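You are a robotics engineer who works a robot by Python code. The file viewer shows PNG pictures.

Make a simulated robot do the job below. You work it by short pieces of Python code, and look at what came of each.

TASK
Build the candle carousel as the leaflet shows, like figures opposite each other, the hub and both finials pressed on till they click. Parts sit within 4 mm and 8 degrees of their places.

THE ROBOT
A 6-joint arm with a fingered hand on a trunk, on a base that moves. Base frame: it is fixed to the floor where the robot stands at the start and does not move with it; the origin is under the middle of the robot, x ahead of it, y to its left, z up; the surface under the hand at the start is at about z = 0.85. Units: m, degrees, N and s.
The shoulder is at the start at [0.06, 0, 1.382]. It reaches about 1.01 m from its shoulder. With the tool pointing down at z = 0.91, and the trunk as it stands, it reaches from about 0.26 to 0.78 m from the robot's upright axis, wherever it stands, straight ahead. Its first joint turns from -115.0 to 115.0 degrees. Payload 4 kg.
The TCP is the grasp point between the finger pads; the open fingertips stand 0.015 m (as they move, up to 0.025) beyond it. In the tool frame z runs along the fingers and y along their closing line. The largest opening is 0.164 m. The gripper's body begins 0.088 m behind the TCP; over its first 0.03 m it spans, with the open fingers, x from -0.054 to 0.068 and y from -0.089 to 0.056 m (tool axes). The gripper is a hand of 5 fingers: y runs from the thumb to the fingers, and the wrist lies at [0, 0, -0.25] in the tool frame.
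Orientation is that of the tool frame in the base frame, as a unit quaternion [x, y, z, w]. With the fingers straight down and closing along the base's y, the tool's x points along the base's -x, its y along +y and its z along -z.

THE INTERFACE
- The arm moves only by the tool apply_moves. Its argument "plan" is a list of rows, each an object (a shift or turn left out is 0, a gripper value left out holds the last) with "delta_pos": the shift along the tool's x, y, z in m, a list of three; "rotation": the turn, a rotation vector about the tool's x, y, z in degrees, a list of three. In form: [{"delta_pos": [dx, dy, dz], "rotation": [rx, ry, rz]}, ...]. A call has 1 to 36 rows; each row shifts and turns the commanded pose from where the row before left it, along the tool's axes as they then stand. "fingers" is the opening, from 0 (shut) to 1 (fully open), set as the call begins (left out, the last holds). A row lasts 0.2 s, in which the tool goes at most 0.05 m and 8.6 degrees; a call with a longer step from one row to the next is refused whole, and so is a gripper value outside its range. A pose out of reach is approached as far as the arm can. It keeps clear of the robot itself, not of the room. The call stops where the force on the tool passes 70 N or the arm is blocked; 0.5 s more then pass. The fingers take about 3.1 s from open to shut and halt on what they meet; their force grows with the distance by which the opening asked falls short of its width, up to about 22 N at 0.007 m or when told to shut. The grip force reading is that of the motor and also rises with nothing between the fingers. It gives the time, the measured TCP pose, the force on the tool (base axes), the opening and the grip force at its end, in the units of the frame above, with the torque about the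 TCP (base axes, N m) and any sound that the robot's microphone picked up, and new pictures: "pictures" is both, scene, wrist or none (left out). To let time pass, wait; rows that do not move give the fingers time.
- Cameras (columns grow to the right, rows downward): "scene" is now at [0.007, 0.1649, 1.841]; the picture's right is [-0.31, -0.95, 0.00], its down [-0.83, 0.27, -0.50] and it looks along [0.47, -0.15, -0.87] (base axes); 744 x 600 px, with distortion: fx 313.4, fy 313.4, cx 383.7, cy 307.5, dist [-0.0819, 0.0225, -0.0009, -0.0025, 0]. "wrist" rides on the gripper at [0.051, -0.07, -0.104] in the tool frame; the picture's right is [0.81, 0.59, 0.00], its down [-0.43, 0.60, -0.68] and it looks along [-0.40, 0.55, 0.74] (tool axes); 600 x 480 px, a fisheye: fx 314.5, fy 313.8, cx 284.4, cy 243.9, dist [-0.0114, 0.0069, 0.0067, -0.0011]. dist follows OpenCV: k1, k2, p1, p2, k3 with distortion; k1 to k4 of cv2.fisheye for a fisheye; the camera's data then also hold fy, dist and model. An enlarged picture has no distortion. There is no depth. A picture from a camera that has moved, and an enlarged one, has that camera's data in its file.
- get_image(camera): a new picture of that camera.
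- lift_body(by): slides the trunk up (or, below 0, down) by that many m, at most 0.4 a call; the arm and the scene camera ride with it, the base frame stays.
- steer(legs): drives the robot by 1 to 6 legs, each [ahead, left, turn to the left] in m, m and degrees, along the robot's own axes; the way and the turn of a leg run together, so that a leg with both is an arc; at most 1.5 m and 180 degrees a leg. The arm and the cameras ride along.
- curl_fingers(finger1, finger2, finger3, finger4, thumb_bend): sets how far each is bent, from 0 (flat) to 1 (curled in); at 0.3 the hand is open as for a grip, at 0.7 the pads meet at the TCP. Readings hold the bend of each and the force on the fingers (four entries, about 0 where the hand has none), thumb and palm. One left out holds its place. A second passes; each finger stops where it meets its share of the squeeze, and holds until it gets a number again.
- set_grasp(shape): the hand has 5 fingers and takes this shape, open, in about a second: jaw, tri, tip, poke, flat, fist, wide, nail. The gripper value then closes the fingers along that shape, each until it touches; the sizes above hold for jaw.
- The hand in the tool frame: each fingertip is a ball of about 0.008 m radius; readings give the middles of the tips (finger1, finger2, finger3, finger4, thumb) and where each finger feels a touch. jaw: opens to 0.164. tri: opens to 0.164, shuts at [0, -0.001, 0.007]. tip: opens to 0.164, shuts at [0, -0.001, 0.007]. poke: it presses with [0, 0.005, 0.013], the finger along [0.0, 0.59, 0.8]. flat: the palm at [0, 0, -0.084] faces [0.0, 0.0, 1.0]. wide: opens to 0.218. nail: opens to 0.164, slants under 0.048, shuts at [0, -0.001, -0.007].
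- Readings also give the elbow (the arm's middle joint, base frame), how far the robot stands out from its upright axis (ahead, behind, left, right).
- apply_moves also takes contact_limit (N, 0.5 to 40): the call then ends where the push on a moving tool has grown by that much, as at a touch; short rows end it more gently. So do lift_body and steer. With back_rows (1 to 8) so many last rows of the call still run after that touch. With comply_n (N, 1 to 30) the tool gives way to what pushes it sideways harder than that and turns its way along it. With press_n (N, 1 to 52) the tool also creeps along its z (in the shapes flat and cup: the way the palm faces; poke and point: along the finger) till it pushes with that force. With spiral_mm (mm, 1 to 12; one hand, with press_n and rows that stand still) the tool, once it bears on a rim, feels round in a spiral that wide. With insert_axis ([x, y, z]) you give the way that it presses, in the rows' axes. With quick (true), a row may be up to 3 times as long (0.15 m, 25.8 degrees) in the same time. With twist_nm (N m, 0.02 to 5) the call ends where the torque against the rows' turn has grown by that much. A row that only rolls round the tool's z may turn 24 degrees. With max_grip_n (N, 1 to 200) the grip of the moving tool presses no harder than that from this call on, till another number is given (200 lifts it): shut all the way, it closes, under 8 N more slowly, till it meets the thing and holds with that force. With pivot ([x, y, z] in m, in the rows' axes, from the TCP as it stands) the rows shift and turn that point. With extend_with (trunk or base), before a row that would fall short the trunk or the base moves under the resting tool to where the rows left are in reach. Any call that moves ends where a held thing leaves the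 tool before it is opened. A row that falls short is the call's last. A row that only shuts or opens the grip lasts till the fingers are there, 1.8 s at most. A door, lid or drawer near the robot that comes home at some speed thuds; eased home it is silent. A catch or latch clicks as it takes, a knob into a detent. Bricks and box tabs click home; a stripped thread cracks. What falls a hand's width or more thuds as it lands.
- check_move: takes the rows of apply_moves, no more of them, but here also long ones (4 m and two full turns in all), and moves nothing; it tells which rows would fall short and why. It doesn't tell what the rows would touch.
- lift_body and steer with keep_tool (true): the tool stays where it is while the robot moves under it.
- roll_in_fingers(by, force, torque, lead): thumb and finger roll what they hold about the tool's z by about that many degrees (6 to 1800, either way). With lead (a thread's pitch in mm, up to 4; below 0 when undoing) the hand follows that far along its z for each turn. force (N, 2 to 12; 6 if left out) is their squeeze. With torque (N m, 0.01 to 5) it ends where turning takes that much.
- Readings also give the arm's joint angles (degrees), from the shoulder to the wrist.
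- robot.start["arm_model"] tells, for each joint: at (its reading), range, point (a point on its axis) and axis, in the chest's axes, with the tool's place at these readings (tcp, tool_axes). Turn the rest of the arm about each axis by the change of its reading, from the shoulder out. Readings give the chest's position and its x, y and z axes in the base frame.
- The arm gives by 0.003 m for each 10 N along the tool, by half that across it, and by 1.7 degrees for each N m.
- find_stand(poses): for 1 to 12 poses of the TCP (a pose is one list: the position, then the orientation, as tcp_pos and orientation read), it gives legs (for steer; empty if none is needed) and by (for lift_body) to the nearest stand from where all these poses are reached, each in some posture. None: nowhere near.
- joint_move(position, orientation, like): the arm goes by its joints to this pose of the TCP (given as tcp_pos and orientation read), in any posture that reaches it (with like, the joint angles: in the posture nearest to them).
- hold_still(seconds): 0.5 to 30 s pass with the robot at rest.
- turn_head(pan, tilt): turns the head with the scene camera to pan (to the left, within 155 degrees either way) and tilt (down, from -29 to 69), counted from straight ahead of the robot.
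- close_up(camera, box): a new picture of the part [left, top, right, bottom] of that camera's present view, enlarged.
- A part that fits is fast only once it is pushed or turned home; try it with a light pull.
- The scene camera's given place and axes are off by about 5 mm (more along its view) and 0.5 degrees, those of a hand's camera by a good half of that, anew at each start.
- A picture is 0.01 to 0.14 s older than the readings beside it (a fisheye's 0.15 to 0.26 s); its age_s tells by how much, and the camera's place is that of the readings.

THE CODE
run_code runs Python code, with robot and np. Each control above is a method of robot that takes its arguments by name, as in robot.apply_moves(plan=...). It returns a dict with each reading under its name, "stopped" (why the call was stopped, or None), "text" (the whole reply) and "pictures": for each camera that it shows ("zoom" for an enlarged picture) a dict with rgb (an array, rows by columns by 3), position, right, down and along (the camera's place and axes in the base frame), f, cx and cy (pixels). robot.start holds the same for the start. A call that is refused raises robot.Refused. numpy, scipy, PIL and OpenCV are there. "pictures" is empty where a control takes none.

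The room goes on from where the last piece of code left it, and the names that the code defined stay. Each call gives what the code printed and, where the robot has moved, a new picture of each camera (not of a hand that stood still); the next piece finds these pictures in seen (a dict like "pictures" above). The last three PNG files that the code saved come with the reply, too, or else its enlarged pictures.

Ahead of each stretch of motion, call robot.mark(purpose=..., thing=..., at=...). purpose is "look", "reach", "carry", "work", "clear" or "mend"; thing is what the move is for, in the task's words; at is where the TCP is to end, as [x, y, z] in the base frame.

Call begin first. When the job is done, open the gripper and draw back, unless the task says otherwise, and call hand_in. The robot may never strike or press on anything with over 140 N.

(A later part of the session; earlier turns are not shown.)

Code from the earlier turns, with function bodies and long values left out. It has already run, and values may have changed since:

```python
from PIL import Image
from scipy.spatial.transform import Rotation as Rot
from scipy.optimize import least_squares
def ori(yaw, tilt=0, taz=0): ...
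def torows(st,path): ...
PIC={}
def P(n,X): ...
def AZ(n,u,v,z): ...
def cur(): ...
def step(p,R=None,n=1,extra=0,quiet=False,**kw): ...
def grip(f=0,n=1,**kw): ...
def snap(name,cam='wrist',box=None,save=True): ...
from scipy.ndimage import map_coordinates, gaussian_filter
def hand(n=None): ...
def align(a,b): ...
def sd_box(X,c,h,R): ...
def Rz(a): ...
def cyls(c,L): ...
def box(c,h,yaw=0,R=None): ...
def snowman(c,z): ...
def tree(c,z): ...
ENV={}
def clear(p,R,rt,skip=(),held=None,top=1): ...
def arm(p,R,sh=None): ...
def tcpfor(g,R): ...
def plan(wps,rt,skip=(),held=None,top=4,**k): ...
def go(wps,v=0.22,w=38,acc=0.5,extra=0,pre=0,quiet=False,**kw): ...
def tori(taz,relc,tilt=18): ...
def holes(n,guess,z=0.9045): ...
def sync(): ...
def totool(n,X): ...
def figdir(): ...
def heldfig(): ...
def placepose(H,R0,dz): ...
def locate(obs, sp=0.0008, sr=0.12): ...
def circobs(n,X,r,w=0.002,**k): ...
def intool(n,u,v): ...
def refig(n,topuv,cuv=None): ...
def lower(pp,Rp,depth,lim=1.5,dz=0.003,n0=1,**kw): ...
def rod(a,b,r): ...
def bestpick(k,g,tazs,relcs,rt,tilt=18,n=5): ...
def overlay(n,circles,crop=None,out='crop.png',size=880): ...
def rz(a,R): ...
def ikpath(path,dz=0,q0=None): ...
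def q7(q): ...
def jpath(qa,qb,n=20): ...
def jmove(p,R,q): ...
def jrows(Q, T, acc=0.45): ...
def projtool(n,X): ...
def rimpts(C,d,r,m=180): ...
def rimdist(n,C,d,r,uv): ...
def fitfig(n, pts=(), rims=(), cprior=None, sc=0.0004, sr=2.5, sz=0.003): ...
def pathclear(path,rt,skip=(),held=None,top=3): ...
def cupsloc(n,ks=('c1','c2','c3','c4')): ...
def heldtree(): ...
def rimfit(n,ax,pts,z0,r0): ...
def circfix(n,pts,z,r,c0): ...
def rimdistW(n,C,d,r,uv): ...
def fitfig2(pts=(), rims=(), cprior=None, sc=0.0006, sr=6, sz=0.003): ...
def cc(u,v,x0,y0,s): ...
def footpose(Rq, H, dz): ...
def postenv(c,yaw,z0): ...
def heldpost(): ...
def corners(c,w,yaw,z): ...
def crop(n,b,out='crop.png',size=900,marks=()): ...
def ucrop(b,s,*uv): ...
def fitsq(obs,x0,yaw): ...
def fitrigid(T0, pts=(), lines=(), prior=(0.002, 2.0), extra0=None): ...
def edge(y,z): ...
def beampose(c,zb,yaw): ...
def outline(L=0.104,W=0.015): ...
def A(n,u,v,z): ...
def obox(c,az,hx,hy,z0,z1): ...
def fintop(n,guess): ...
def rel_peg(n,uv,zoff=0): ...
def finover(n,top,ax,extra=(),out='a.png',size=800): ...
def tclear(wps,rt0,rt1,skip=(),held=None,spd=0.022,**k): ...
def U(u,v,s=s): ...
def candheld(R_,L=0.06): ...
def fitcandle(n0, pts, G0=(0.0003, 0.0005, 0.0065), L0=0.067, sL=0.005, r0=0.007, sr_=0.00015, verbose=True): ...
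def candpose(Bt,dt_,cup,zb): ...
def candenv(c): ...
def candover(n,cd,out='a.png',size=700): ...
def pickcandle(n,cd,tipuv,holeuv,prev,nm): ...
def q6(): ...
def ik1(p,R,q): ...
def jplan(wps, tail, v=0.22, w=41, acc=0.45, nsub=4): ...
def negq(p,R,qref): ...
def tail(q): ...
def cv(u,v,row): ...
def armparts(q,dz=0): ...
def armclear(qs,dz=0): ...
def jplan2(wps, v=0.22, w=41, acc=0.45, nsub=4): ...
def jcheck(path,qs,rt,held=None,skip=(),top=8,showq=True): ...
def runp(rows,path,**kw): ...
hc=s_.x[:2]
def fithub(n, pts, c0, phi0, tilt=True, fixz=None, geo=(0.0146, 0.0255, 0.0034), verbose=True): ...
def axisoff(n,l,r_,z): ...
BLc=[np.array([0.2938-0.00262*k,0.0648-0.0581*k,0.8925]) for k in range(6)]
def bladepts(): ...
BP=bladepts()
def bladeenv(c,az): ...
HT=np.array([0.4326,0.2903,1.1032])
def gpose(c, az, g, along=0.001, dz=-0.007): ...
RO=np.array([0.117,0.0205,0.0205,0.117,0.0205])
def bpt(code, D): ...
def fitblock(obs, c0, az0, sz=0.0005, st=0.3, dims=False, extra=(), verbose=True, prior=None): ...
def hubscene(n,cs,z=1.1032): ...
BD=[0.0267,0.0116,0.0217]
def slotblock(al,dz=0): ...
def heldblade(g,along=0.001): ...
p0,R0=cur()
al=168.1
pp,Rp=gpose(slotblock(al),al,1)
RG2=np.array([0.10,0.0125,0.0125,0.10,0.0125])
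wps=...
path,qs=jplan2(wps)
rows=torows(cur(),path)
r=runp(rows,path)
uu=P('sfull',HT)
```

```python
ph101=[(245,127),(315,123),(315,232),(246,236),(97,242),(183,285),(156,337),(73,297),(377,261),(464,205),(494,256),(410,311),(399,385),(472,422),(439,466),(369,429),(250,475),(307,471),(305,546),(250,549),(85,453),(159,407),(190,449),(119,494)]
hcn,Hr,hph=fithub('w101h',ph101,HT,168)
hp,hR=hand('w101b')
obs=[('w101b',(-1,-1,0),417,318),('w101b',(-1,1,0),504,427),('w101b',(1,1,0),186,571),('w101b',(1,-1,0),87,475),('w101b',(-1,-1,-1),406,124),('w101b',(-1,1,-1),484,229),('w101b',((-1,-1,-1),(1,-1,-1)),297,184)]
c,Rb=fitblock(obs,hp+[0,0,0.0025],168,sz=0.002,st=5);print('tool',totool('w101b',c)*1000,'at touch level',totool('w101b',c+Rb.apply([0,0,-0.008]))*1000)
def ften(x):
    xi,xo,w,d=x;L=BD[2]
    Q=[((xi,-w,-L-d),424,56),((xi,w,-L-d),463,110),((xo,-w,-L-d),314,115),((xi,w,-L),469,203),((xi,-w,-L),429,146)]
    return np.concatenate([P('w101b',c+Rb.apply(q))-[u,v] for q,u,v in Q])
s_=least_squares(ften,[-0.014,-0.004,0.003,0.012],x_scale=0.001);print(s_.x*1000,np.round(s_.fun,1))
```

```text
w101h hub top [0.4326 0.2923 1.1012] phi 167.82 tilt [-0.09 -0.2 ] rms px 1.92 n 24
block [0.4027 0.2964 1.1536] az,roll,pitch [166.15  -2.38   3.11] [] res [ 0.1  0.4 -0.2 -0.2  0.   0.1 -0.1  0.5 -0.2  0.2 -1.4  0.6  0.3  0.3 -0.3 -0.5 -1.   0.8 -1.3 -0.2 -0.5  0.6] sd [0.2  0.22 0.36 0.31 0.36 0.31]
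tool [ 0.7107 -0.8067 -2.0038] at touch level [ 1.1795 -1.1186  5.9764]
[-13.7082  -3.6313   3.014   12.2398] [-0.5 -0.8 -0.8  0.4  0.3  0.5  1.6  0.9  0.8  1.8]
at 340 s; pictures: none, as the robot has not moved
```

```python
TEN=np.array([-0.00867,0,-BD[2]-0.0122])
def inhand(n,c,Rb):
    hp,hR=hand(n);return hR.inv().apply(c-hp),hR.inv()*Rb
def bladepose(IH,hcn,al,gap,pitch=0):
    Rb=Rot.from_euler('z',al,degrees=True)*Rot.from_euler('y',pitch,degrees=True);Rh=Rb*IH[1].inv()
    u=np.array([np.cos(np.radians(al)),np.sin(np.radians(al)),0]);tb=hcn+u*0.02005+[0,0,gap]
    return tb-Rh.apply(IH[0]+IH[1].apply(TEN)),Rh
IH=inhand('w101b',c,Rb);print('tenon now',c+Rb.apply(TEN))
pp,Rp=bladepose(IH,hcn,hph,0.004);print(pp-cur()[0])
step(pp,Rp,n=3)
def bviews(k):
    snap('w%db'%k,'wrist',box=[245,160,335,255],save=False);snap('w%d'%k,'wrist',save=False)
    uu=P('w%d'%k,hcn);snap('w%dh'%k,'wrist',box=[uu[0]-64,uu[1]-62,uu[0]+64,uu[1]+58],save=False)
    Image.fromarray(np.hstack([PIC['w%db'%k]['rgb'],PIC['w%dh'%k]['rgb']])).save('a.png')
bviews(102)
```

```text
tenon now [0.4132 0.2952 1.1203]
[ 0.0017  0.0019 -0.0145]
pose [0.403  0.2973 1.1366] z [-0.0624 -0.0277 -0.9977] yaw 169.9 {'stopped': None, 'tcp_pos': [0.4021, 0.2969, 1.1363], 'contact_force': [0.7, -0.2, -0.4], 'ft_torque': [0.01, -0.02, -0.02], 'opening': 0.0143, 'grasp_force': 11.9, 'finger forces': [0.0, 5.4, 7.8, 0.3, 11.2, 0.0], 'joint angles': [-28.2, 57.3, 0.0, 69.8, 0.4, 56.5, 127.8]}
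  extra {'touch': [None, [0.0072, 0.005, 0.004], [-0.0069, 0.0061, 0.0062], [-0.0846, -0.0226, -0.0028], [0.0006, -0.0078, 0.0061]]}
  err mm [-0.5328 -0.3618 -0.5856]
at 341 s; pictures: scene, wrist, a.png
```

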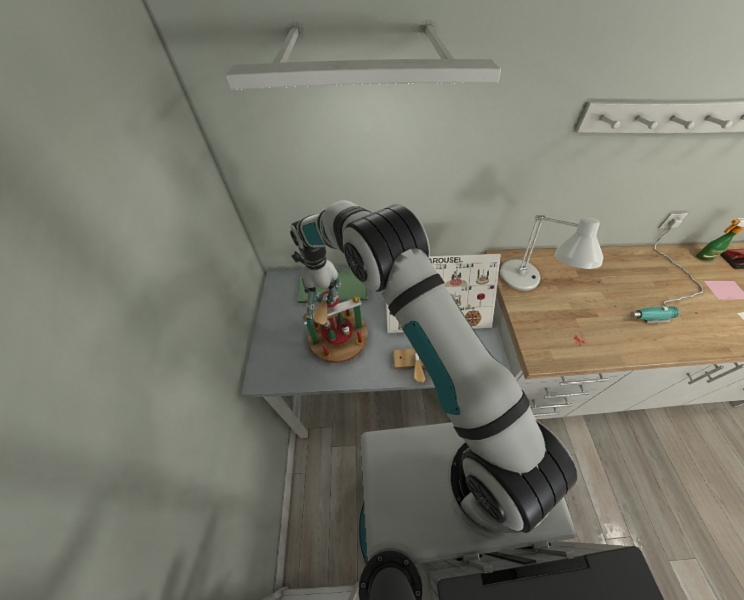

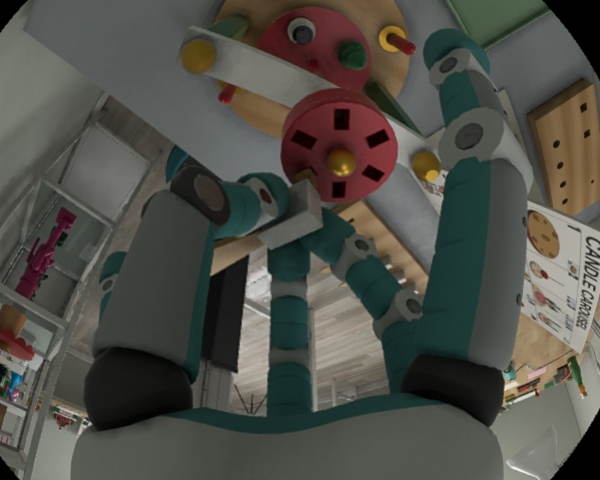

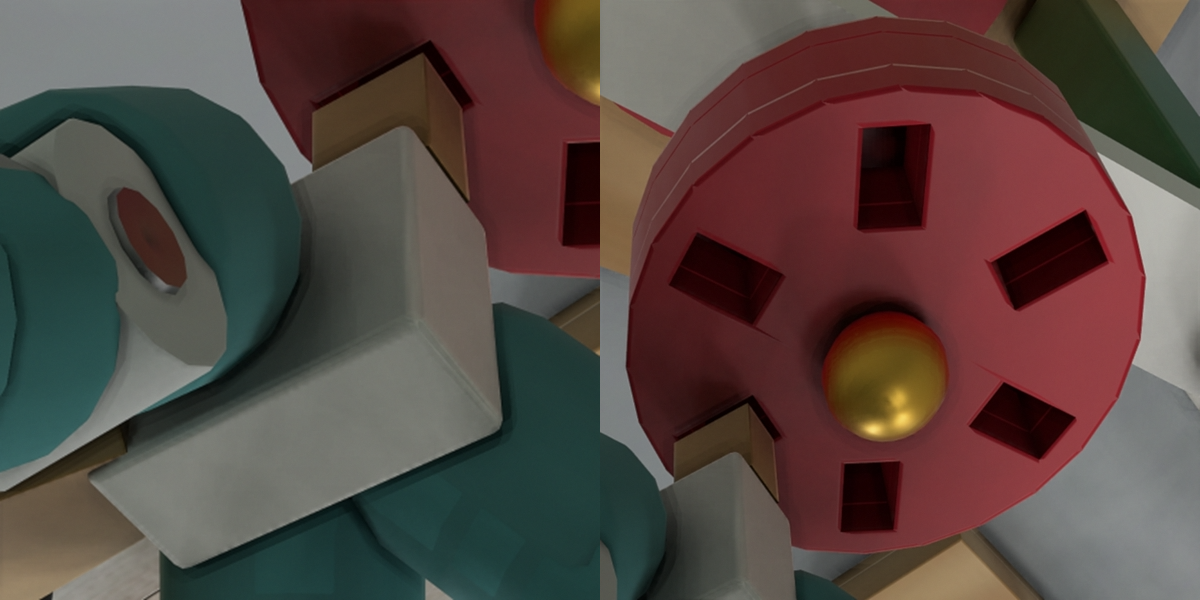

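```python
ph102=[(257,124),(335,123),(326,229),(254,232),(99,231),(186,273),(156,327),(69,287),(387,262),(486,209),(512,261),(415,311),(403,381),(477,419),(440,461),(368,427),(239,461),(303,459),(297,531),(238,533)]
hcn2,Hr,hph2=fithub('w102h',ph102,hcn,168,tilt=False)
hp,hR=hand('w102b');tb=hp+hR.apply(IH[0]+IH[1].apply(TEN));u=np.array([np.cos(np.radians(hph2)),np.sin(np.radians(hph2)),0])
print('tenon - slot mm',(tb-hcn2-u*0.02005)*1000)
def autohub(n,c0,phi0,skip=(),w=10,verbose=True,geo=(0.0146,0.0255,0.0034)):
    im=gaussian_filter(PIC[n]['rgb'][...,0].astype(float),0.8);H,W=im.shape;x=np.r_[c0,np.radians(phi0)]
    L=[]
    for k in range(6):
        if k in skip:continue
        for t in np.linspace(0.2,0.8,6):
            r_=geo[0]+(geo[1]-geo[0])*t;l=geo[2]*(2*t-1)
            L+=[(k,r_,geo[2],0,1),(k,r_,-geo[2],0,-1),(k,geo[0],l,-1,0),(k,geo[1],l,1,0)]
    L=np.array(L)
    def pts(x,off=0):
        a=x[3]+L[:,0]*np.pi/3;e=np.c_[np.cos(a),np.sin(a),0*a];t=np.c_[-np.sin(a),np.cos(a),0*a]
        return x[:3]+e*(L[:,1]+off*L[:,3])[:,None]+t*(L[:,2]+off*L[:,4])[:,None]
    for it in range(4):
        U0=P(n,pts(x));U1=P(n,pts(x,0.0005));a=x[3]+L[:,0]*np.pi/3
        e=np.c_[np.cos(a),np.sin(a),0*a];t=np.c_[-np.sin(a),np.cos(a),0*a];tang=P(n,pts(x)+0.0005*(e*np.abs(L[:,4:5])+t*np.abs(L[:,3:4])))-U0;tang/=np.linalg.norm(tang,axis=1)[:,None]
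        N=np.c_[-tang[:,1],tang[:,0]];N*=np.sign(((U1-U0)*N).sum(1))[:,None]
        s=np.arange(-w,w+.01,0.5);Q=U0[:,None]+N[:,None]*s[None,:,None]
        V=map_coordinates(im,[Q[...,1],Q[...,0]],order=1,mode='nearest');G=np.gradient(V,axis=1);i=G.argmax(1);g=G.max(1)
        Gc=map_coordinates(PIC[n]['rgb'][...,1].astype(float),[Q[:,-1,1],Q[:,-1,0]],order=1,mode='nearest')
        ok=(g>1.5)&(i>0)&(i<len(s)-1)&(Gc<0.55*V[:,-1])&(U0[:,0]>2)&(U0[:,0]<W-3)&(U0[:,1]>2)&(U0[:,1]<H-3);E=U0+N*s[i][:,None]
        f=least_squares(lambda y:np.r_[((P(n,pts(y))-E)*N).sum(1)[ok],(y[2]-c0[2])/0.003],x,x_scale=[.001]*3+[.01],loss='cauchy',f_scale=1.2);x=f.x;w=max(4,w*0.6)
    if verbose:print(n,'auto hub',x[:3],round(np.degrees(x[3]),2),'n',ok.sum(),'inl',round(np.mean(np.abs(f.fun)<1.5),2))
    return x[:3],np.degrees(x[3])
autohub('w102h',hcn,168,skip=(0,));autohub('w101h',hcn,168);autohub('w92z',np.r_[hc,0.874],144);autohub('w90z',np.r_[hc,0.874],144,skip=(2,4))
```

```text
w102h hub top [0.4322 0.291  1.102 ] phi 167.73 tilt [-0.01  0.03] rms px 2.14 n 20
tenon - slot mm [-0.1064  0.9535  2.639 ]
w102h auto hub [0.4319 0.2908 1.1014] 167.86 n 120 inl 0.77
w101h auto hub [0.4323 0.2921 1.1004] 167.74 n 143 inl 0.76
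w92z auto hub [0.7096 0.2239 0.873 ] 144.17 n 133 inl 0.76
w90z auto hub [0.7082 0.2232 0.8729] 144.2 n 90 inl 0.7
at 341 s; pictures: none, as the robot has not moved
```

```python
p0,R0=cur()
r=lower(p0+[0.0,-0.001,-0.0005],R0,0.019,lim=2.5,dz=0.002,n0=1);print(r['fingertips'])
bviews(103)
```

```text
pose [0.404  0.297  1.1216] z [-0.0603 -0.0268 -0.9978] yaw 169.81 {'stopped': "stopped in row 11: the force on the tool changed by as much as was asked; the commanded pose now lies on the row's line, as far along as the tool got", 'tcp_pos': [0.4032, 0.297, 1.1217], 'contact_force': [-0.8, -0.2, 2.3], 'ft_torque': [0.01, -0.01, -0.01], 'opening': 0.014, 'grasp_force': 12.6, 'finger forces': [0.0, 5.3, 8.5, 0.6, 12.0, 0.0], 'joint angles': [-28.1, 59.2, 0.0, 68.8, 0.4, 55.6, 127.8]}
  extra {'touch': [None, [0.0067, 0.0054, 0.0051], [-0.0084, 0.0052, 0.0058], [-0.084, -0.0227, -0.0036], [0.0001, -0.0082, 0.0062]], 'stopped in row 11': "the force on the tool changed by as much as was asked; the commanded pose now lies on the row's line, as far along as the tool got"}
  sank mm [  1.058    0.7774 -14.4833]
[[0.0899, -0.0294, 0.0046], [0.007, 0.0101, 0.0047], [-0.0068, 0.0106, 0.0056], [-0.0893, -0.0286, 0.0039], [0.0003, -0.0133, 0.0059]]
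at 343 s; pictures: scene, wrist, a.png
```

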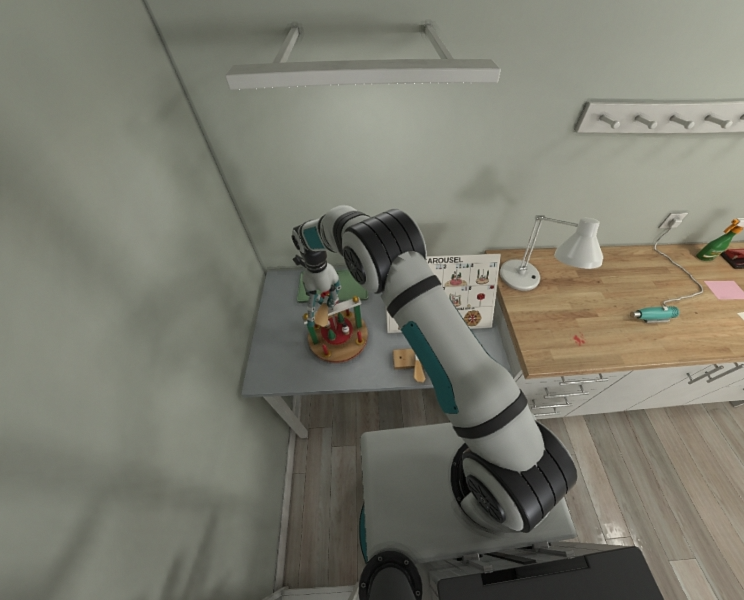

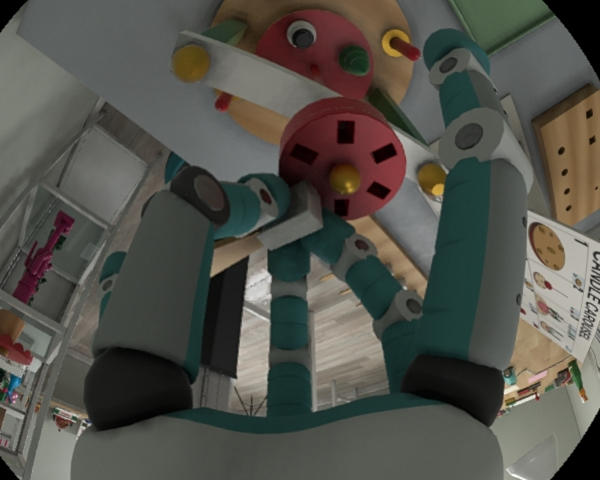

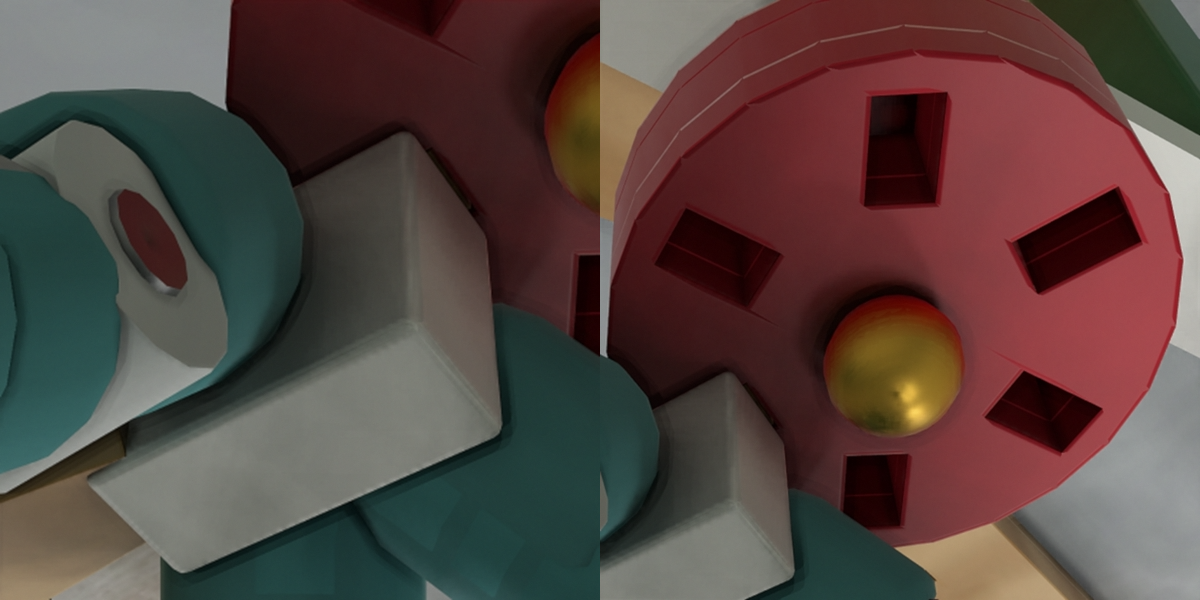

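```python
robot.mark(purpose='clear',thing='blade',at=[0.40,0.295,1.17])
r=grip(0.145)
bviews(104);autohub('w104h',hcn2,168,skip=(0,))
ENV['b168']=bladeenv(slotblock(168),168)
p0,R0=cur()
pk,Rk=gpose(BLc[1]+[-0.0008,-0.0005,0],177,1)
wps=[(p0+[0,0,0.03],R0,0.1),(p0+[-0.01,-0.03,0.06],ori(-190),0.18),(np.r_[0.33,0.13,1.14],ori(-186)),(pk+[0.003,0.02,0.1],Rk),(pk+[0,0,0.034],Rk,0.12)]
path,qs=jplan2(wps);rows=jcheck(path,qs,RO)
```

```text
pose [0.4044 0.2971 1.1214] z [-0.0606 -0.0266 -0.9978] yaw 169.82 {'stopped': None, 'tcp_pos': [0.4045, 0.2969, 1.1206], 'contact_force': [0.2, -0.6, 0.2], 'ft_torque': [0.0, -0.01, -0.01], 'opening': 0.0235, 'grasp_force': 0.1, 'finger forces': [0.0, 0.0, 0.0, 0.0, 0.0, 0.0], 'joint angles': [-28.1, 59.2, 0.0, 68.9, 0.4, 55.5, 127.7]}
  extra {'mean force': [0.1, -0.02, 0.62]}
  tips [[0.1063, -0.0341, -0.0038], [0.0113, 0.0149, 0.0058], [-0.0109, 0.0163, 0.0063], [-0.108, -0.0351, -0.0073], [-0.0004, -0.0189, 0.0068]]
w104h auto hub [0.4315 0.2909 1.1027] 167.44 n 101 inl 0.71
[[-28, 59, 69, 0, 56, 128], [-27, 54, 73, 0, 55, 127], [-23, 45, 89, 0, 47, 122], [-18, 40, 102, 0, 38, 114], [-12, 43, 108, 0, 29, 106], [-7, 51, 109, 0, 20, 100], [-3, 58, 107, 0, 15, 96], [-2, 63, 104, 0, 13, 94]]
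clearance [(0.5, 'b168', 2, 0), (2.4, 'hub', 1, 0), (17.6, 'shaft', 1, 0), (22.6, 'blade1', 1, 16), (30.8, 'blade2', 2, 16), (40.0, 'rack', 1, 16), (46.8, 'leaflet', 0, 16), (56.5, 'table', 1, 16)]
arm to lamp (0.199, 3, 8, array([0.092, 0.119, 1.647]))
16 rows; max 1.67 0.043 every row is in reach
at 345 s; pictures: scene, wrist, a.png
```

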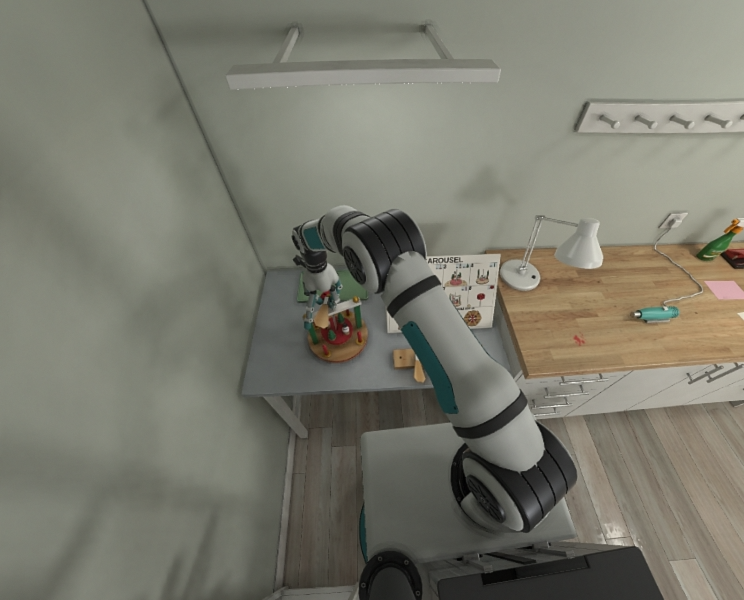

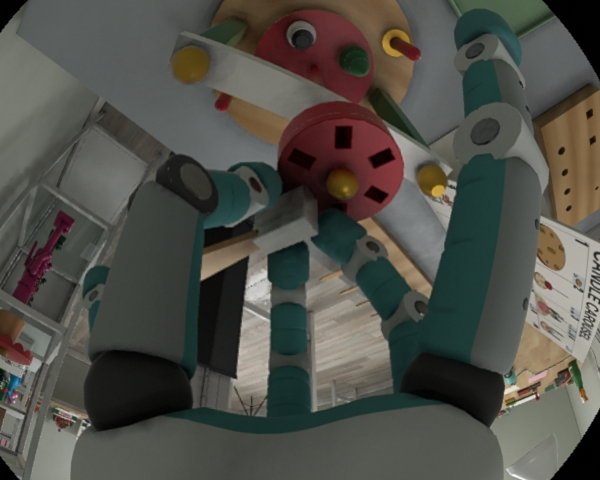

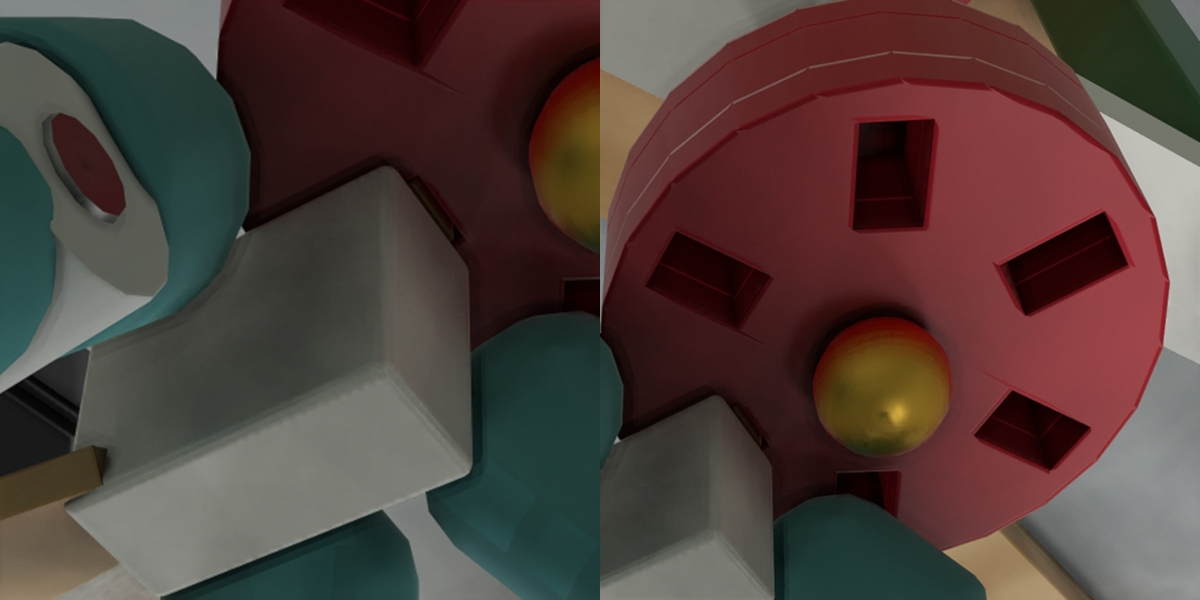

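```python
yv=R0.apply([0,1,0]);yv[2]=0
wps=[(p0+yv*0.0015+[0,0,0.006],R0,0.05),(p0+yv*0.002+[0,0,0.035],R0,0.12),(p0+[-0.01,-0.03,0.06],ori(-190),0.18),(np.r_[0.33,0.13,1.14],ori(-186)),(pk+[0.003,0.02,0.1],Rk),(pk+[0,0,0.034],Rk,0.12)]
path,qs=jplan2(wps);rows=torows(cur(),path)
robot.mark(purpose='reach',thing='blade',at=[float(x) for x in pk])
r=runp(rows,path)
snap('w105z','wrist',box=[238,130,338,230])
snap('s105','scene',box=[298,280,376,366])
```

```text
pose [0.2883 0.0045 0.9263] z [-0.001   0.0023 -1.    ] yaw 177.24 {'stopped': None, 'tcp_pos': [0.2877, 0.0045, 0.9257], 'contact_force': [0.8, 0.3, 0.3], 'ft_torque': [0.0, -0.02, 0.01], 'opening': 0.0254, 'grasp_force': 0.0, 'finger forces': [0.0, 0.0, 0.0, 0.1, 0.0, 0.1], 'joint angles': [-1.9, 63.8, 0.0, 104.0, 1.0, 12.1, 93.4]}
err [-1.0332 -0.3145  0.2721] [0.1333 0.0572 0.2395]
at 349 s; pictures: scene, wrist, w105z.png, s105.png
```

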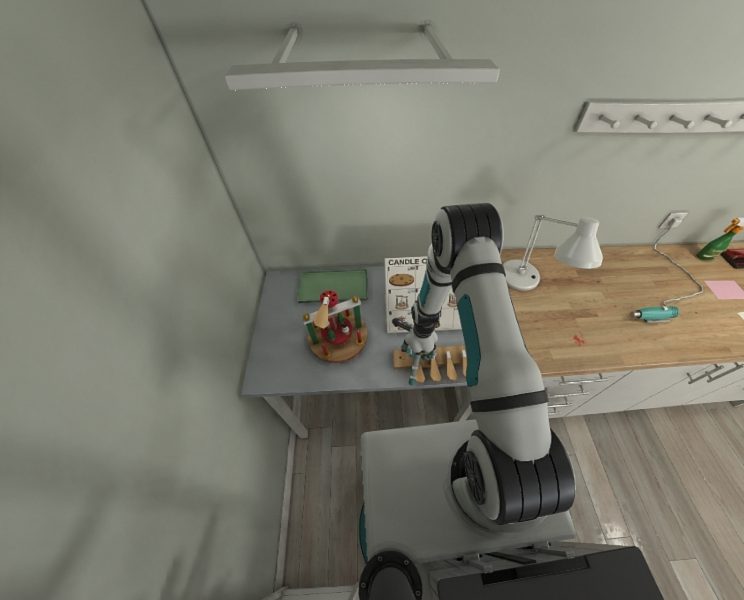

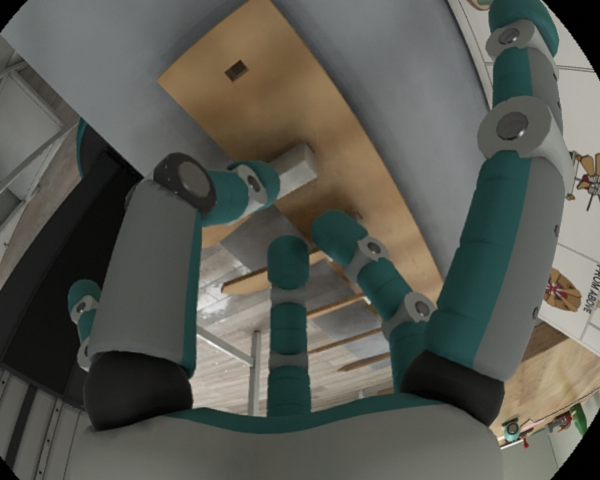

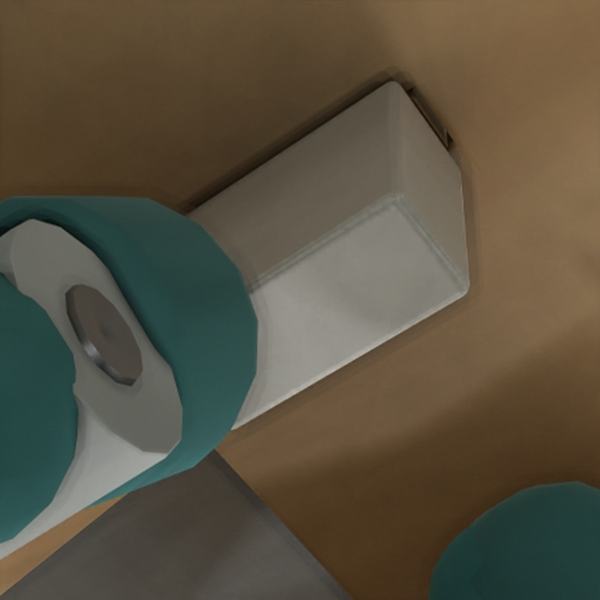

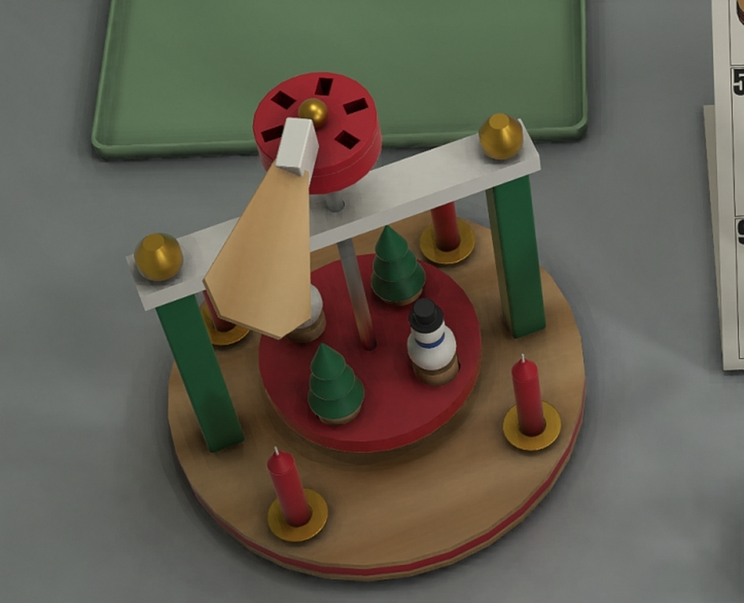

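```python
import inspect
obs=[('w105z',(-1,-1,0),397,193),('w105z',(-1,1,0),470,291),('w105z',(-1,-1,-1),395,79),('w105z',(-1,1,-1),461,166),
('w105z',((-1,-1,-1),(1,-1,-1)),188,214),('w105z',((-1,-1,0),(1,-1,0)),250,288),('w105z',((-1,1,0),(1,1,0)),233,429)]
c,Rb=fitblock(obs,BLc[1],177,st=3);print(BLc[1]);print(cur()[0])
Image.fromarray(PIC['w105z']['rgb']).save('a.png');Image.fromarray(PIC['w105']['rgb']).save('b.png') if 'w105' in PIC else None
print(list(ENV.keys()))
```

```text
block [0.2914 0.0069 0.892 ] az,roll,pitch [177.88  -0.3    3.02] [] res [-0.4 -0.2  0.2  0.4 -0.2  0.   0.8  2.2 -1.  -0.8 -1.6  0.9 -0.4 -1.   1.4 -1.1 -0.1  1. ] sd [0.16 0.27 0.55 0.3  0.33 0.34]
[0.2912 0.0067 0.8925]
[0.2883 0.0045 0.9263]
['table', 'wall', 'wallL', 'sill', 'leaflet', 'leafback', 'trayrim0', 'trayrim1', 'trayrim2', 'trayrim3', 'base', 'platform', 'shaft', 'figA', 'figC', 'figB', 'figD', 'stand', 'post2', 'post1', 'beam', 'finA', 'finB', 'candle_c1', 'candle_c2', 'lamp', 'candle_c3', 'candle_c4', 'blade1', 'blade2', 'blade3', 'blade4', 'blade5', 'rack', 'hub', 'b168']
at 349 s; pictures: a.png
```

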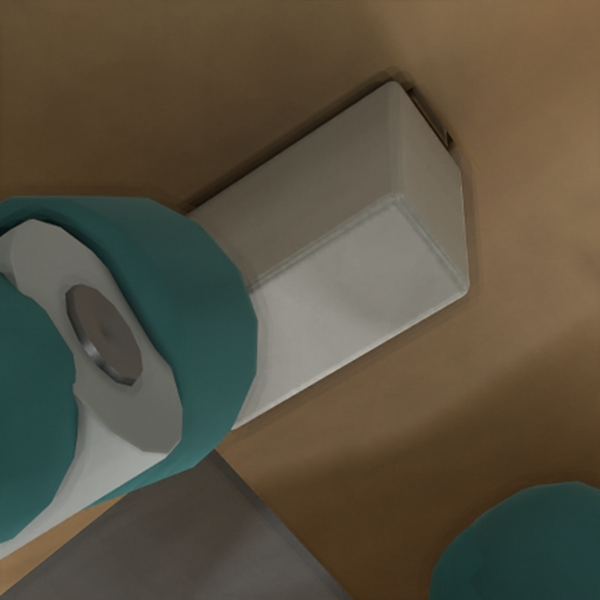

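```python
c=np.array([0.2914,0.0069,0.8925])
pk,Rk=gpose(c,177.5,1);print(pk)
robot.mark(purpose='reach',thing='blade',at=[float(x) for x in pk])
go([(pk+[0,0,.017],Rk,.08),(pk,Rk,.07)],acc=.3)
r=grip(0.05,max_grip_n=12)
print(r['text'])
snap('w106b','wrist',box=[245,160,335,255],save=False);snap('w106','wrist',save=False)
Image.fromarray(PIC['w106b']['rgb']).save('a.png')
```

```text
[0.2903 0.0055 0.892 ]
pose [0.2909 0.0051 0.8921] z [-0.     0.001 -1.   ] yaw 177.36 {'stopped': None, 'tcp_pos': [0.2912, 0.0044, 0.8933], 'contact_force': [0.2, 0.5, 0.5], 'ft_torque': [0.03, 0.05, 0.03], 'opening': 0.0254, 'grasp_force': 0.1, 'finger forces': [0.1, 0.0, 0.1, 0.0, 0.0, 0.1], 'joint angles': [-1.9, 69.4, 0.0, 99.4, 1.0, 11.1, 93.5]}
  err mm [ 0.5997 -0.4584  0.137 ] deg [ 0.0586  0.0011 -0.1391]
pose [0.2911 0.005  0.8921] z [ 0.      0.0015 -1.    ] yaw 177.3 {'stopped': None, 'tcp_pos': [0.2912, 0.0046, 0.8931], 'contact_force': [0.8, 0.5, 0.8], 'ft_torque': [0.03, 0.02, 0.01], 'opening': 0.0159, 'grasp_force': 11.2, 'finger forces': [0.0, 6.2, 5.4, 0.0, 8.4, 0.0], 'joint angles': [-1.9, 69.4, 0.0, 99.4, 1.0, 11.1, 93.5]}
  extra {'mean force': [0.08, 0.04, 0.21], 'touch': [None, [0.0046, 0.006, 0.0051], [-0.006, 0.0069, 0.0046], None, [-0.0002, -0.0079, 0.0051]]}
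  tips [[0.1056, -0.0342, -0.0049], [0.0068, 0.0097, 0.0052], [-0.0054, 0.0112, 0.0038], [-0.1049, -0.0351, -0.0043], [-0.0002, -0.0131, 0.0056]]
clock: 351.1
tcp_pos: [0.2912, 0.0046, 0.8931]
orientation: [1.0, -0.024, 0.0, -0.001]
contact_force: [0.8, 0.5, 0.8]
mean force: [0.08, 0.04, 0.21]
ft_torque: [0.03, 0.02, 0.01]
opening: 0.0159
grasp_force: 11.2
shape: tip
bend: [0.13, 0.69, 0.69, 0.13, 0.66]
finger forces: [0.0, 6.2, 5.4, 0.0, 8.4, 0.0]
fingertips: [[0.1056, -0.0342, -0.0049], [0.0068, 0.0097, 0.0052], [-0.0054, 0.0112, 0.0038], [-0.1049, -0.0351, -0.0043], [-0.0002, -0.0131, 0.0056]]
touch: [-, [0.0046, 0.006, 0.0051], [-0.006, 0.0069, 0.0046], -, [-0.0002, -0.0079, 0.0051]]
joint angles: [-1.9, 69.4, 0.0, 99.4, 1.0, 11.1, 93.5]
elbow: [0.1719, 0.001, 1.5341]
joints allow a turn about the tool's z of: [80.0, -270.0]
trunk travel left (down, up): [-0.972, 0.018]
robot x, y, heading: [-0.232, -0.0111, -0.0]
stands out: [0.642, 0.332, 0.32, 0.319]
chest position: [-0.2271, -0.0083, 1.444]
chest axes: [[1.0, -0.0052, -0.002], [0.0052, 1.0, -0.001], [0.0021, 0.0009, 1.0]]
head pan, tilt: [-6.0, 53.9]
at 351 s; pictures: scene, wrist, a.png
```

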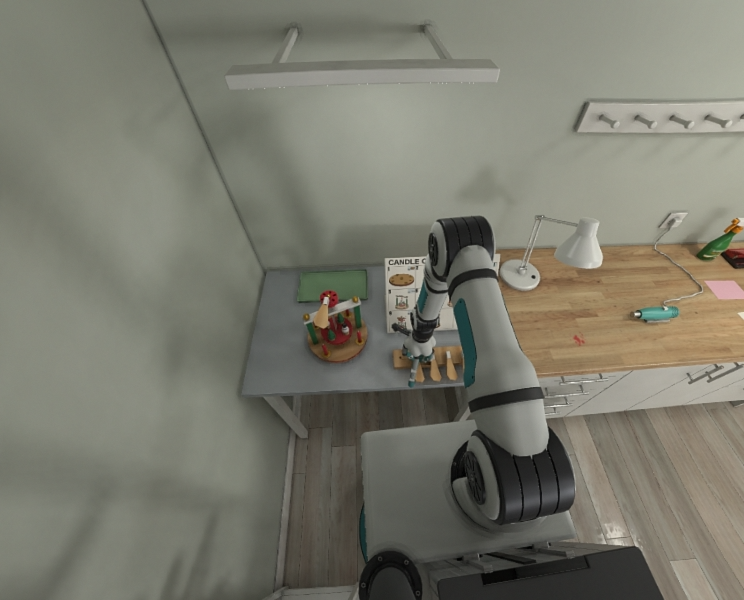

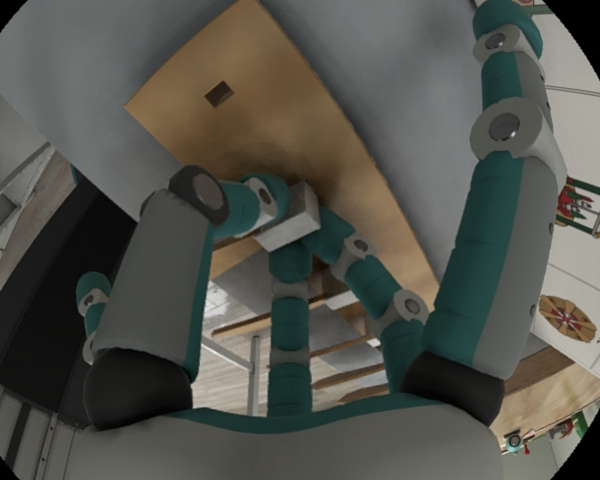

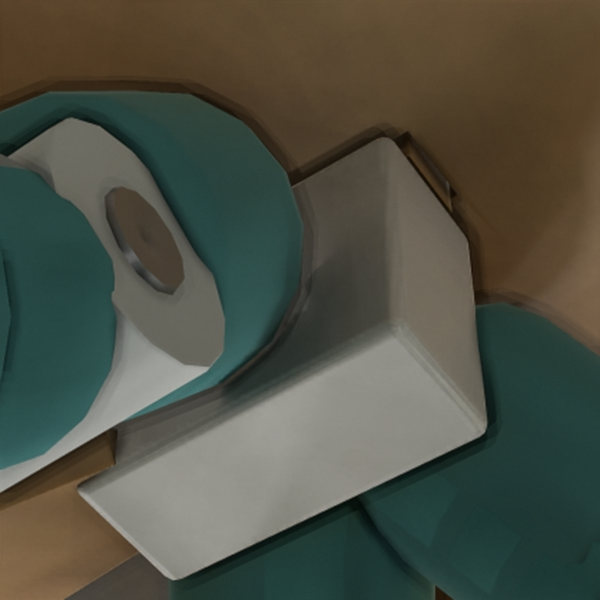

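```python
ENV.pop('blade1',None)
p0,R0=cur();al=228
hp,hR=gpose(slotblock(al),al,1);hp=hp+[0,0,.026];print(hp)
wps=[(p0+[0,0,.025],R0,.06),(p0+[0.005,0.01,.17],R0,.22),([0.345,0.13,1.155],ori(-158),.22),(hp+[-0.004,-0.008,0.014],hR,.2),(hp,hR,.08)]
path,qs=jplan2(wps)
rows=jcheck(path,qs,RG2,held=heldblade(1),skip=('rack',))
```

```text
[0.4139 0.2674 1.1504]
[[-2, 69, 100, 1, 11, 94], [-2, 66, 102, 1, 12, 94], [-3, 56, 108, 0, 16, 94], [-4, 45, 112, 0, 23, 94], [-10, 40, 109, 0, 31, 89], [-16, 40, 101, 0, 39, 82], [-21, 45, 89, 0, 46, 74], [-25, 51, 78, 0, 51, 68], [-26, 53, 76, 0, 51, 67]]
clearance [(5.6, 'table', 9, 0), (8.8, 'b168', 9, 17), (10.2, 'hub', 9, 17), (14.5, 'blade2', 9, 3), (25.6, 'shaft', 9, 17), (34.0, 'leaflet', 0, 0), (64.5, 'blade3', 2, 0), (81.6, 'finB', 0, 10)]
arm to lamp (0.199, 13, 7, array([0.097, 0.106, 1.649]))
17 rows; max 6.77 0.041 every row is in reach
at 351 s; pictures: scene, wrist
```

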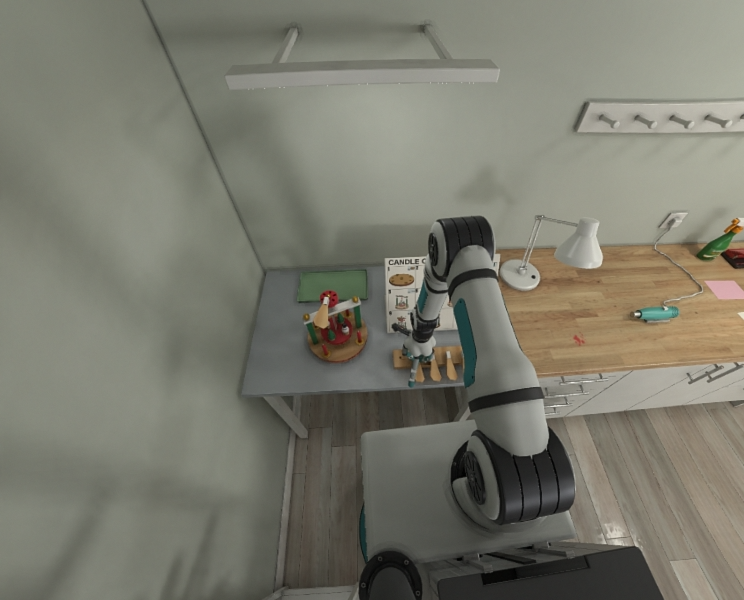

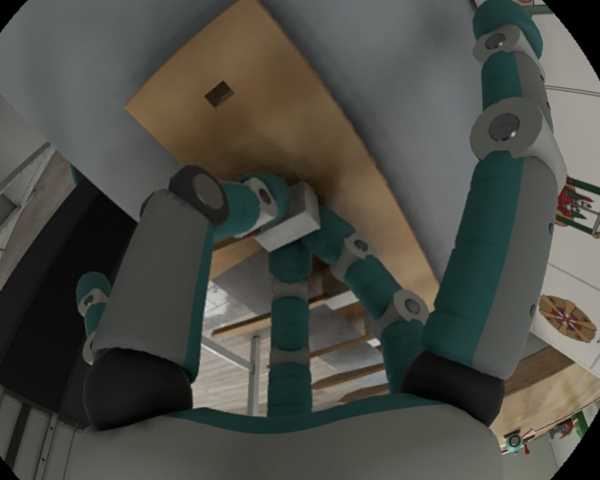

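```python
snap('s107','scene',box=[298,280,376,366],save=False)
Image.fromarray(PIC['s107']['rgb']).save('b.png')
robot.mark(purpose='carry',thing='blade',at=[float(x) for x in hp-[0,0,.026]])
r=runp(rows,path)
hcn=HT.copy()
bviews(107)
```

```text
pose [0.4126 0.2688 1.1478] z [ 0.0005 -0.0049 -1.    ] yaw -132.39 {'stopped': None, 'tcp_pos': [0.4118, 0.269, 1.1476], 'contact_force': [0.1, -0.5, 0.8], 'ft_torque': [0.01, -0.05, -0.02], 'opening': 0.0159, 'grasp_force': 11.6, 'finger forces': [0.0, 7.2, 6.5, 0.5, 10.5, 0.0], 'joint angles': [-25.8, 53.1, 0.0, 75.8, -0.2, 50.9, 68.0]}
  extra {'touch': [None, [0.0061, 0.0044, 0.0048], [-0.0069, 0.0055, 0.0055], [-0.0831, -0.023, -0.0019], [0.0, -0.0076, 0.0051]]}
err [-1.2963  1.3874 -2.5944] [-0.2816 -0.0298 -0.3851]
at 355 s; pictures: scene, wrist, b.png, a.png
```

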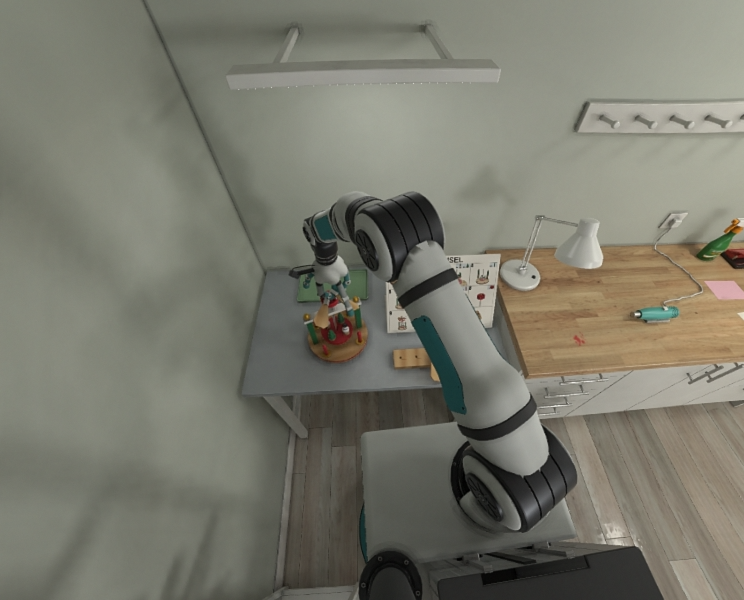

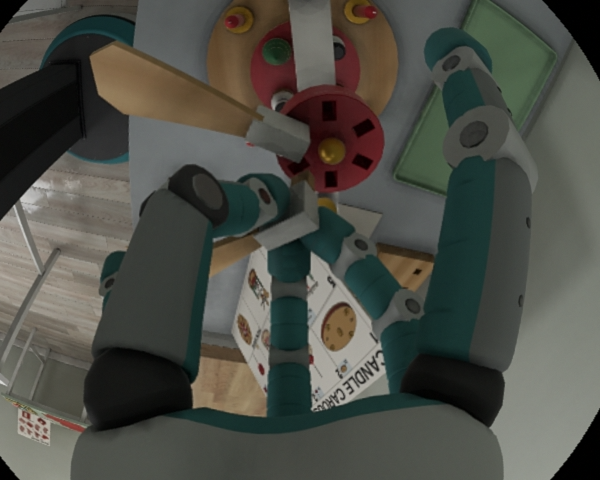

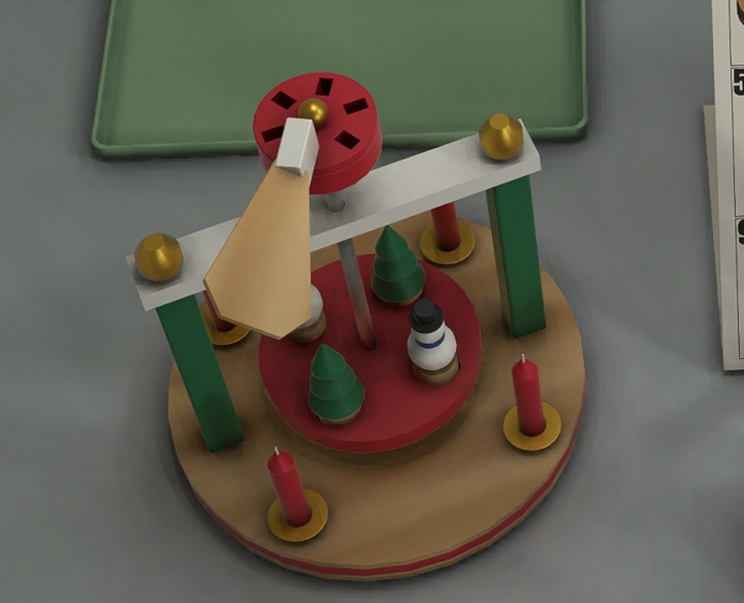

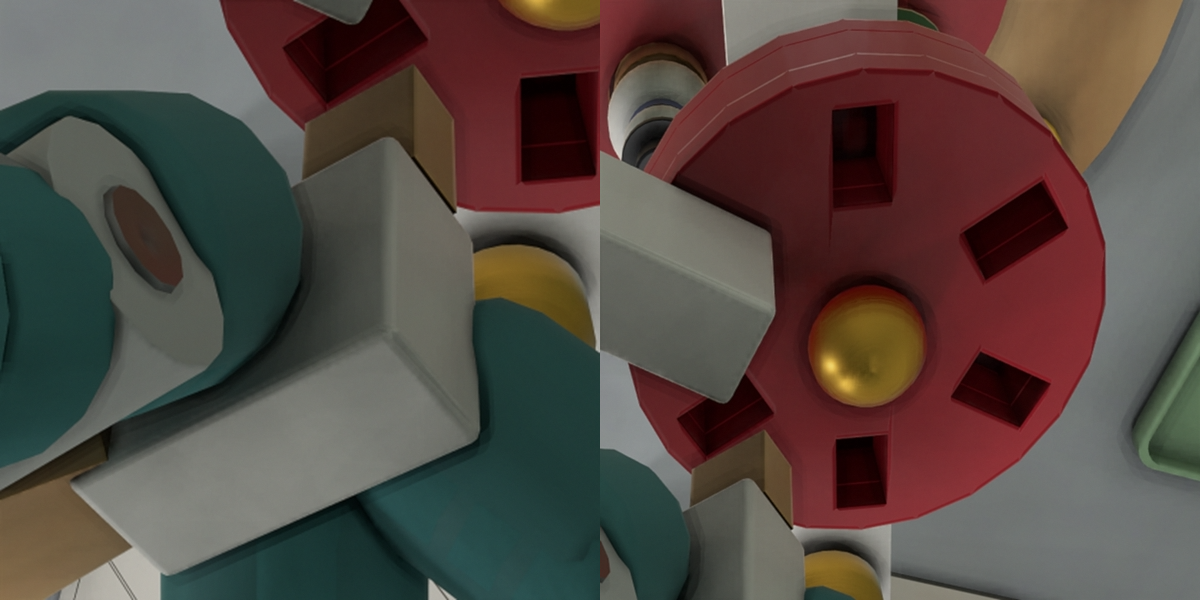

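```python
n='w107b';print(TEN)
def tenpts(n,a,b,c_):
    return [(n,TEN+[-0.005,-0.003,0],*a),(n,TEN+[-0.005,0.003,0],*b),(n,TEN+[0.005,-0.003,0],*c_)]
obs=[(n,(-1,-1,0),386,333),(n,(-1,1,0),481,441),(n,(-1,-1,-1),386,135),(n,(1,-1,0),70,482),(n,(1,1,0),163,578),(n,(-1,1,-1),472,238)]
hp_,hR_=hand(n)
c,Rb=fitblock(obs,hp_+[0,0,.0025],228,sz=.002,st=5,extra=tenpts(n,(414,65),(455,119),(305,123)))
IH=inhand(n,c,Rb);print(IH[0]*1000)
hcn,phi=autohub('w107h',HT,48,skip=(2,3))
pts=np.array([(833,107),(897,101),(893,204),(834,209),(1046,177),(1069,228),(987,282),(960,237),(982,350),(1050,380),(1018,429),(951,394),(836,437),(887,434),(886,506),(836,510),(677,420)])-[600,0]
h2,Rh2,phi2=fithub('w107h',pts,HT,48)
tb=c+Rb.apply(TEN);u=np.array([np.cos(np.radians(phi+180)),np.sin(np.radians(phi+180)),0]);print('tenon-slot',(tb-hcn-u*0.02005)*1000)
```

```text
[-0.0087  0.     -0.0339]
block [0.411  0.2687 1.1499] az,roll,pitch [226.41  -1.74   5.03] [] res [ 0.5  0.6 -0.3 -1.6 -0.4 -0.2  1.7  1.3 -0.4 -1.2 -1.3  1.1  1.7  0.8 -0.5 -0.5 -1.4  0.7 -0.3  0.3 -0.2 -0.6  0.1 -0.2  0.2  0.3 -0.1 -0.2 -0.3  1. ] sd [0.11 0.32 0.4  0.34 0.32 0.28]
[-1.1889 -1.0495 -2.0561]
w107h auto hub [0.431  0.2906 1.1013] 47.41 n 94 inl 0.78
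w107h hub top [0.431  0.2909 1.102 ] phi 47.03 tilt [-0.78  0.93] rms px 1.39 n 17
tenon-slot [ 0.8236  1.8949 15.5343]
at 355 s; pictures: none, as the robot has not moved
```

```python
hcn=np.array([0.431,0.2907,1.1017]);al=227.3
pp,Rp=bladepose(IH,hcn,al,0.004);print(pp,(Rp*cur()[1].inv()).as_rotvec()*57.3)
ENV['b168']=bladeenv(hcn+AZ(167.3)*0.0285+[0,0,BD[2]] if np.size(AZ(0))==3 else slotblock(167.3),167.3)
print(clear(pp,Rp,RG2,top=5),clear(pp-[0,0,.016],Rp,RG2,top=5),clear(pp-[0,0,.016],Rp,RO,top=5))
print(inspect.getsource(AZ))
```

```text
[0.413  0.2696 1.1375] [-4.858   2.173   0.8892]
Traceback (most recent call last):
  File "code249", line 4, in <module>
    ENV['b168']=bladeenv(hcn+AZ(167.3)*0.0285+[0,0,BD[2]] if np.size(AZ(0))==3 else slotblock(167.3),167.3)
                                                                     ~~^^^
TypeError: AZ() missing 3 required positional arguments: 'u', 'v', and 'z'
at 355 s; pictures: none, as the robot has not moved
```

```python
def U(a):return np.array([np.cos(np.radians(a)),np.sin(np.radians(a)),0])
ENV['b168']=bladeenv(hcn+U(167.3)*0.0285+[0,0,BD[2]],167.3)
print(clear(pp,Rp,RG2,top=5));print(clear(pp-[0,0,.016],Rp,RG2,top=5));print(clear(pp-[0,0,.016],Rp,RO,top=5))
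print(RG2,RO)
```

```text
[(8.2, 'b168', 4), (14.2, 'hub', 1), (30.3, 'shaft', 1), (69.6, 'finA', 0), (84.2, 'post2', 0)]
[(-3.6, 'b168', 4), (2.2, 'hub', 1), (17.6, 'shaft', 1), (55.7, 'finA', 0), (70.6, 'post2', 0)]
[(-6.2, 'b168', 4), (1.9, 'hub', 1), (17.2, 'shaft', 1), (62.3, 'finA', 0), (70.3, 'finB', 2)]
[0.1    0.0125 0.0125 0.1    0.0125] [0.117  0.0205 0.0205 0.117  0.0205]
at 355 s; pictures: none, as the robot has not moved
```

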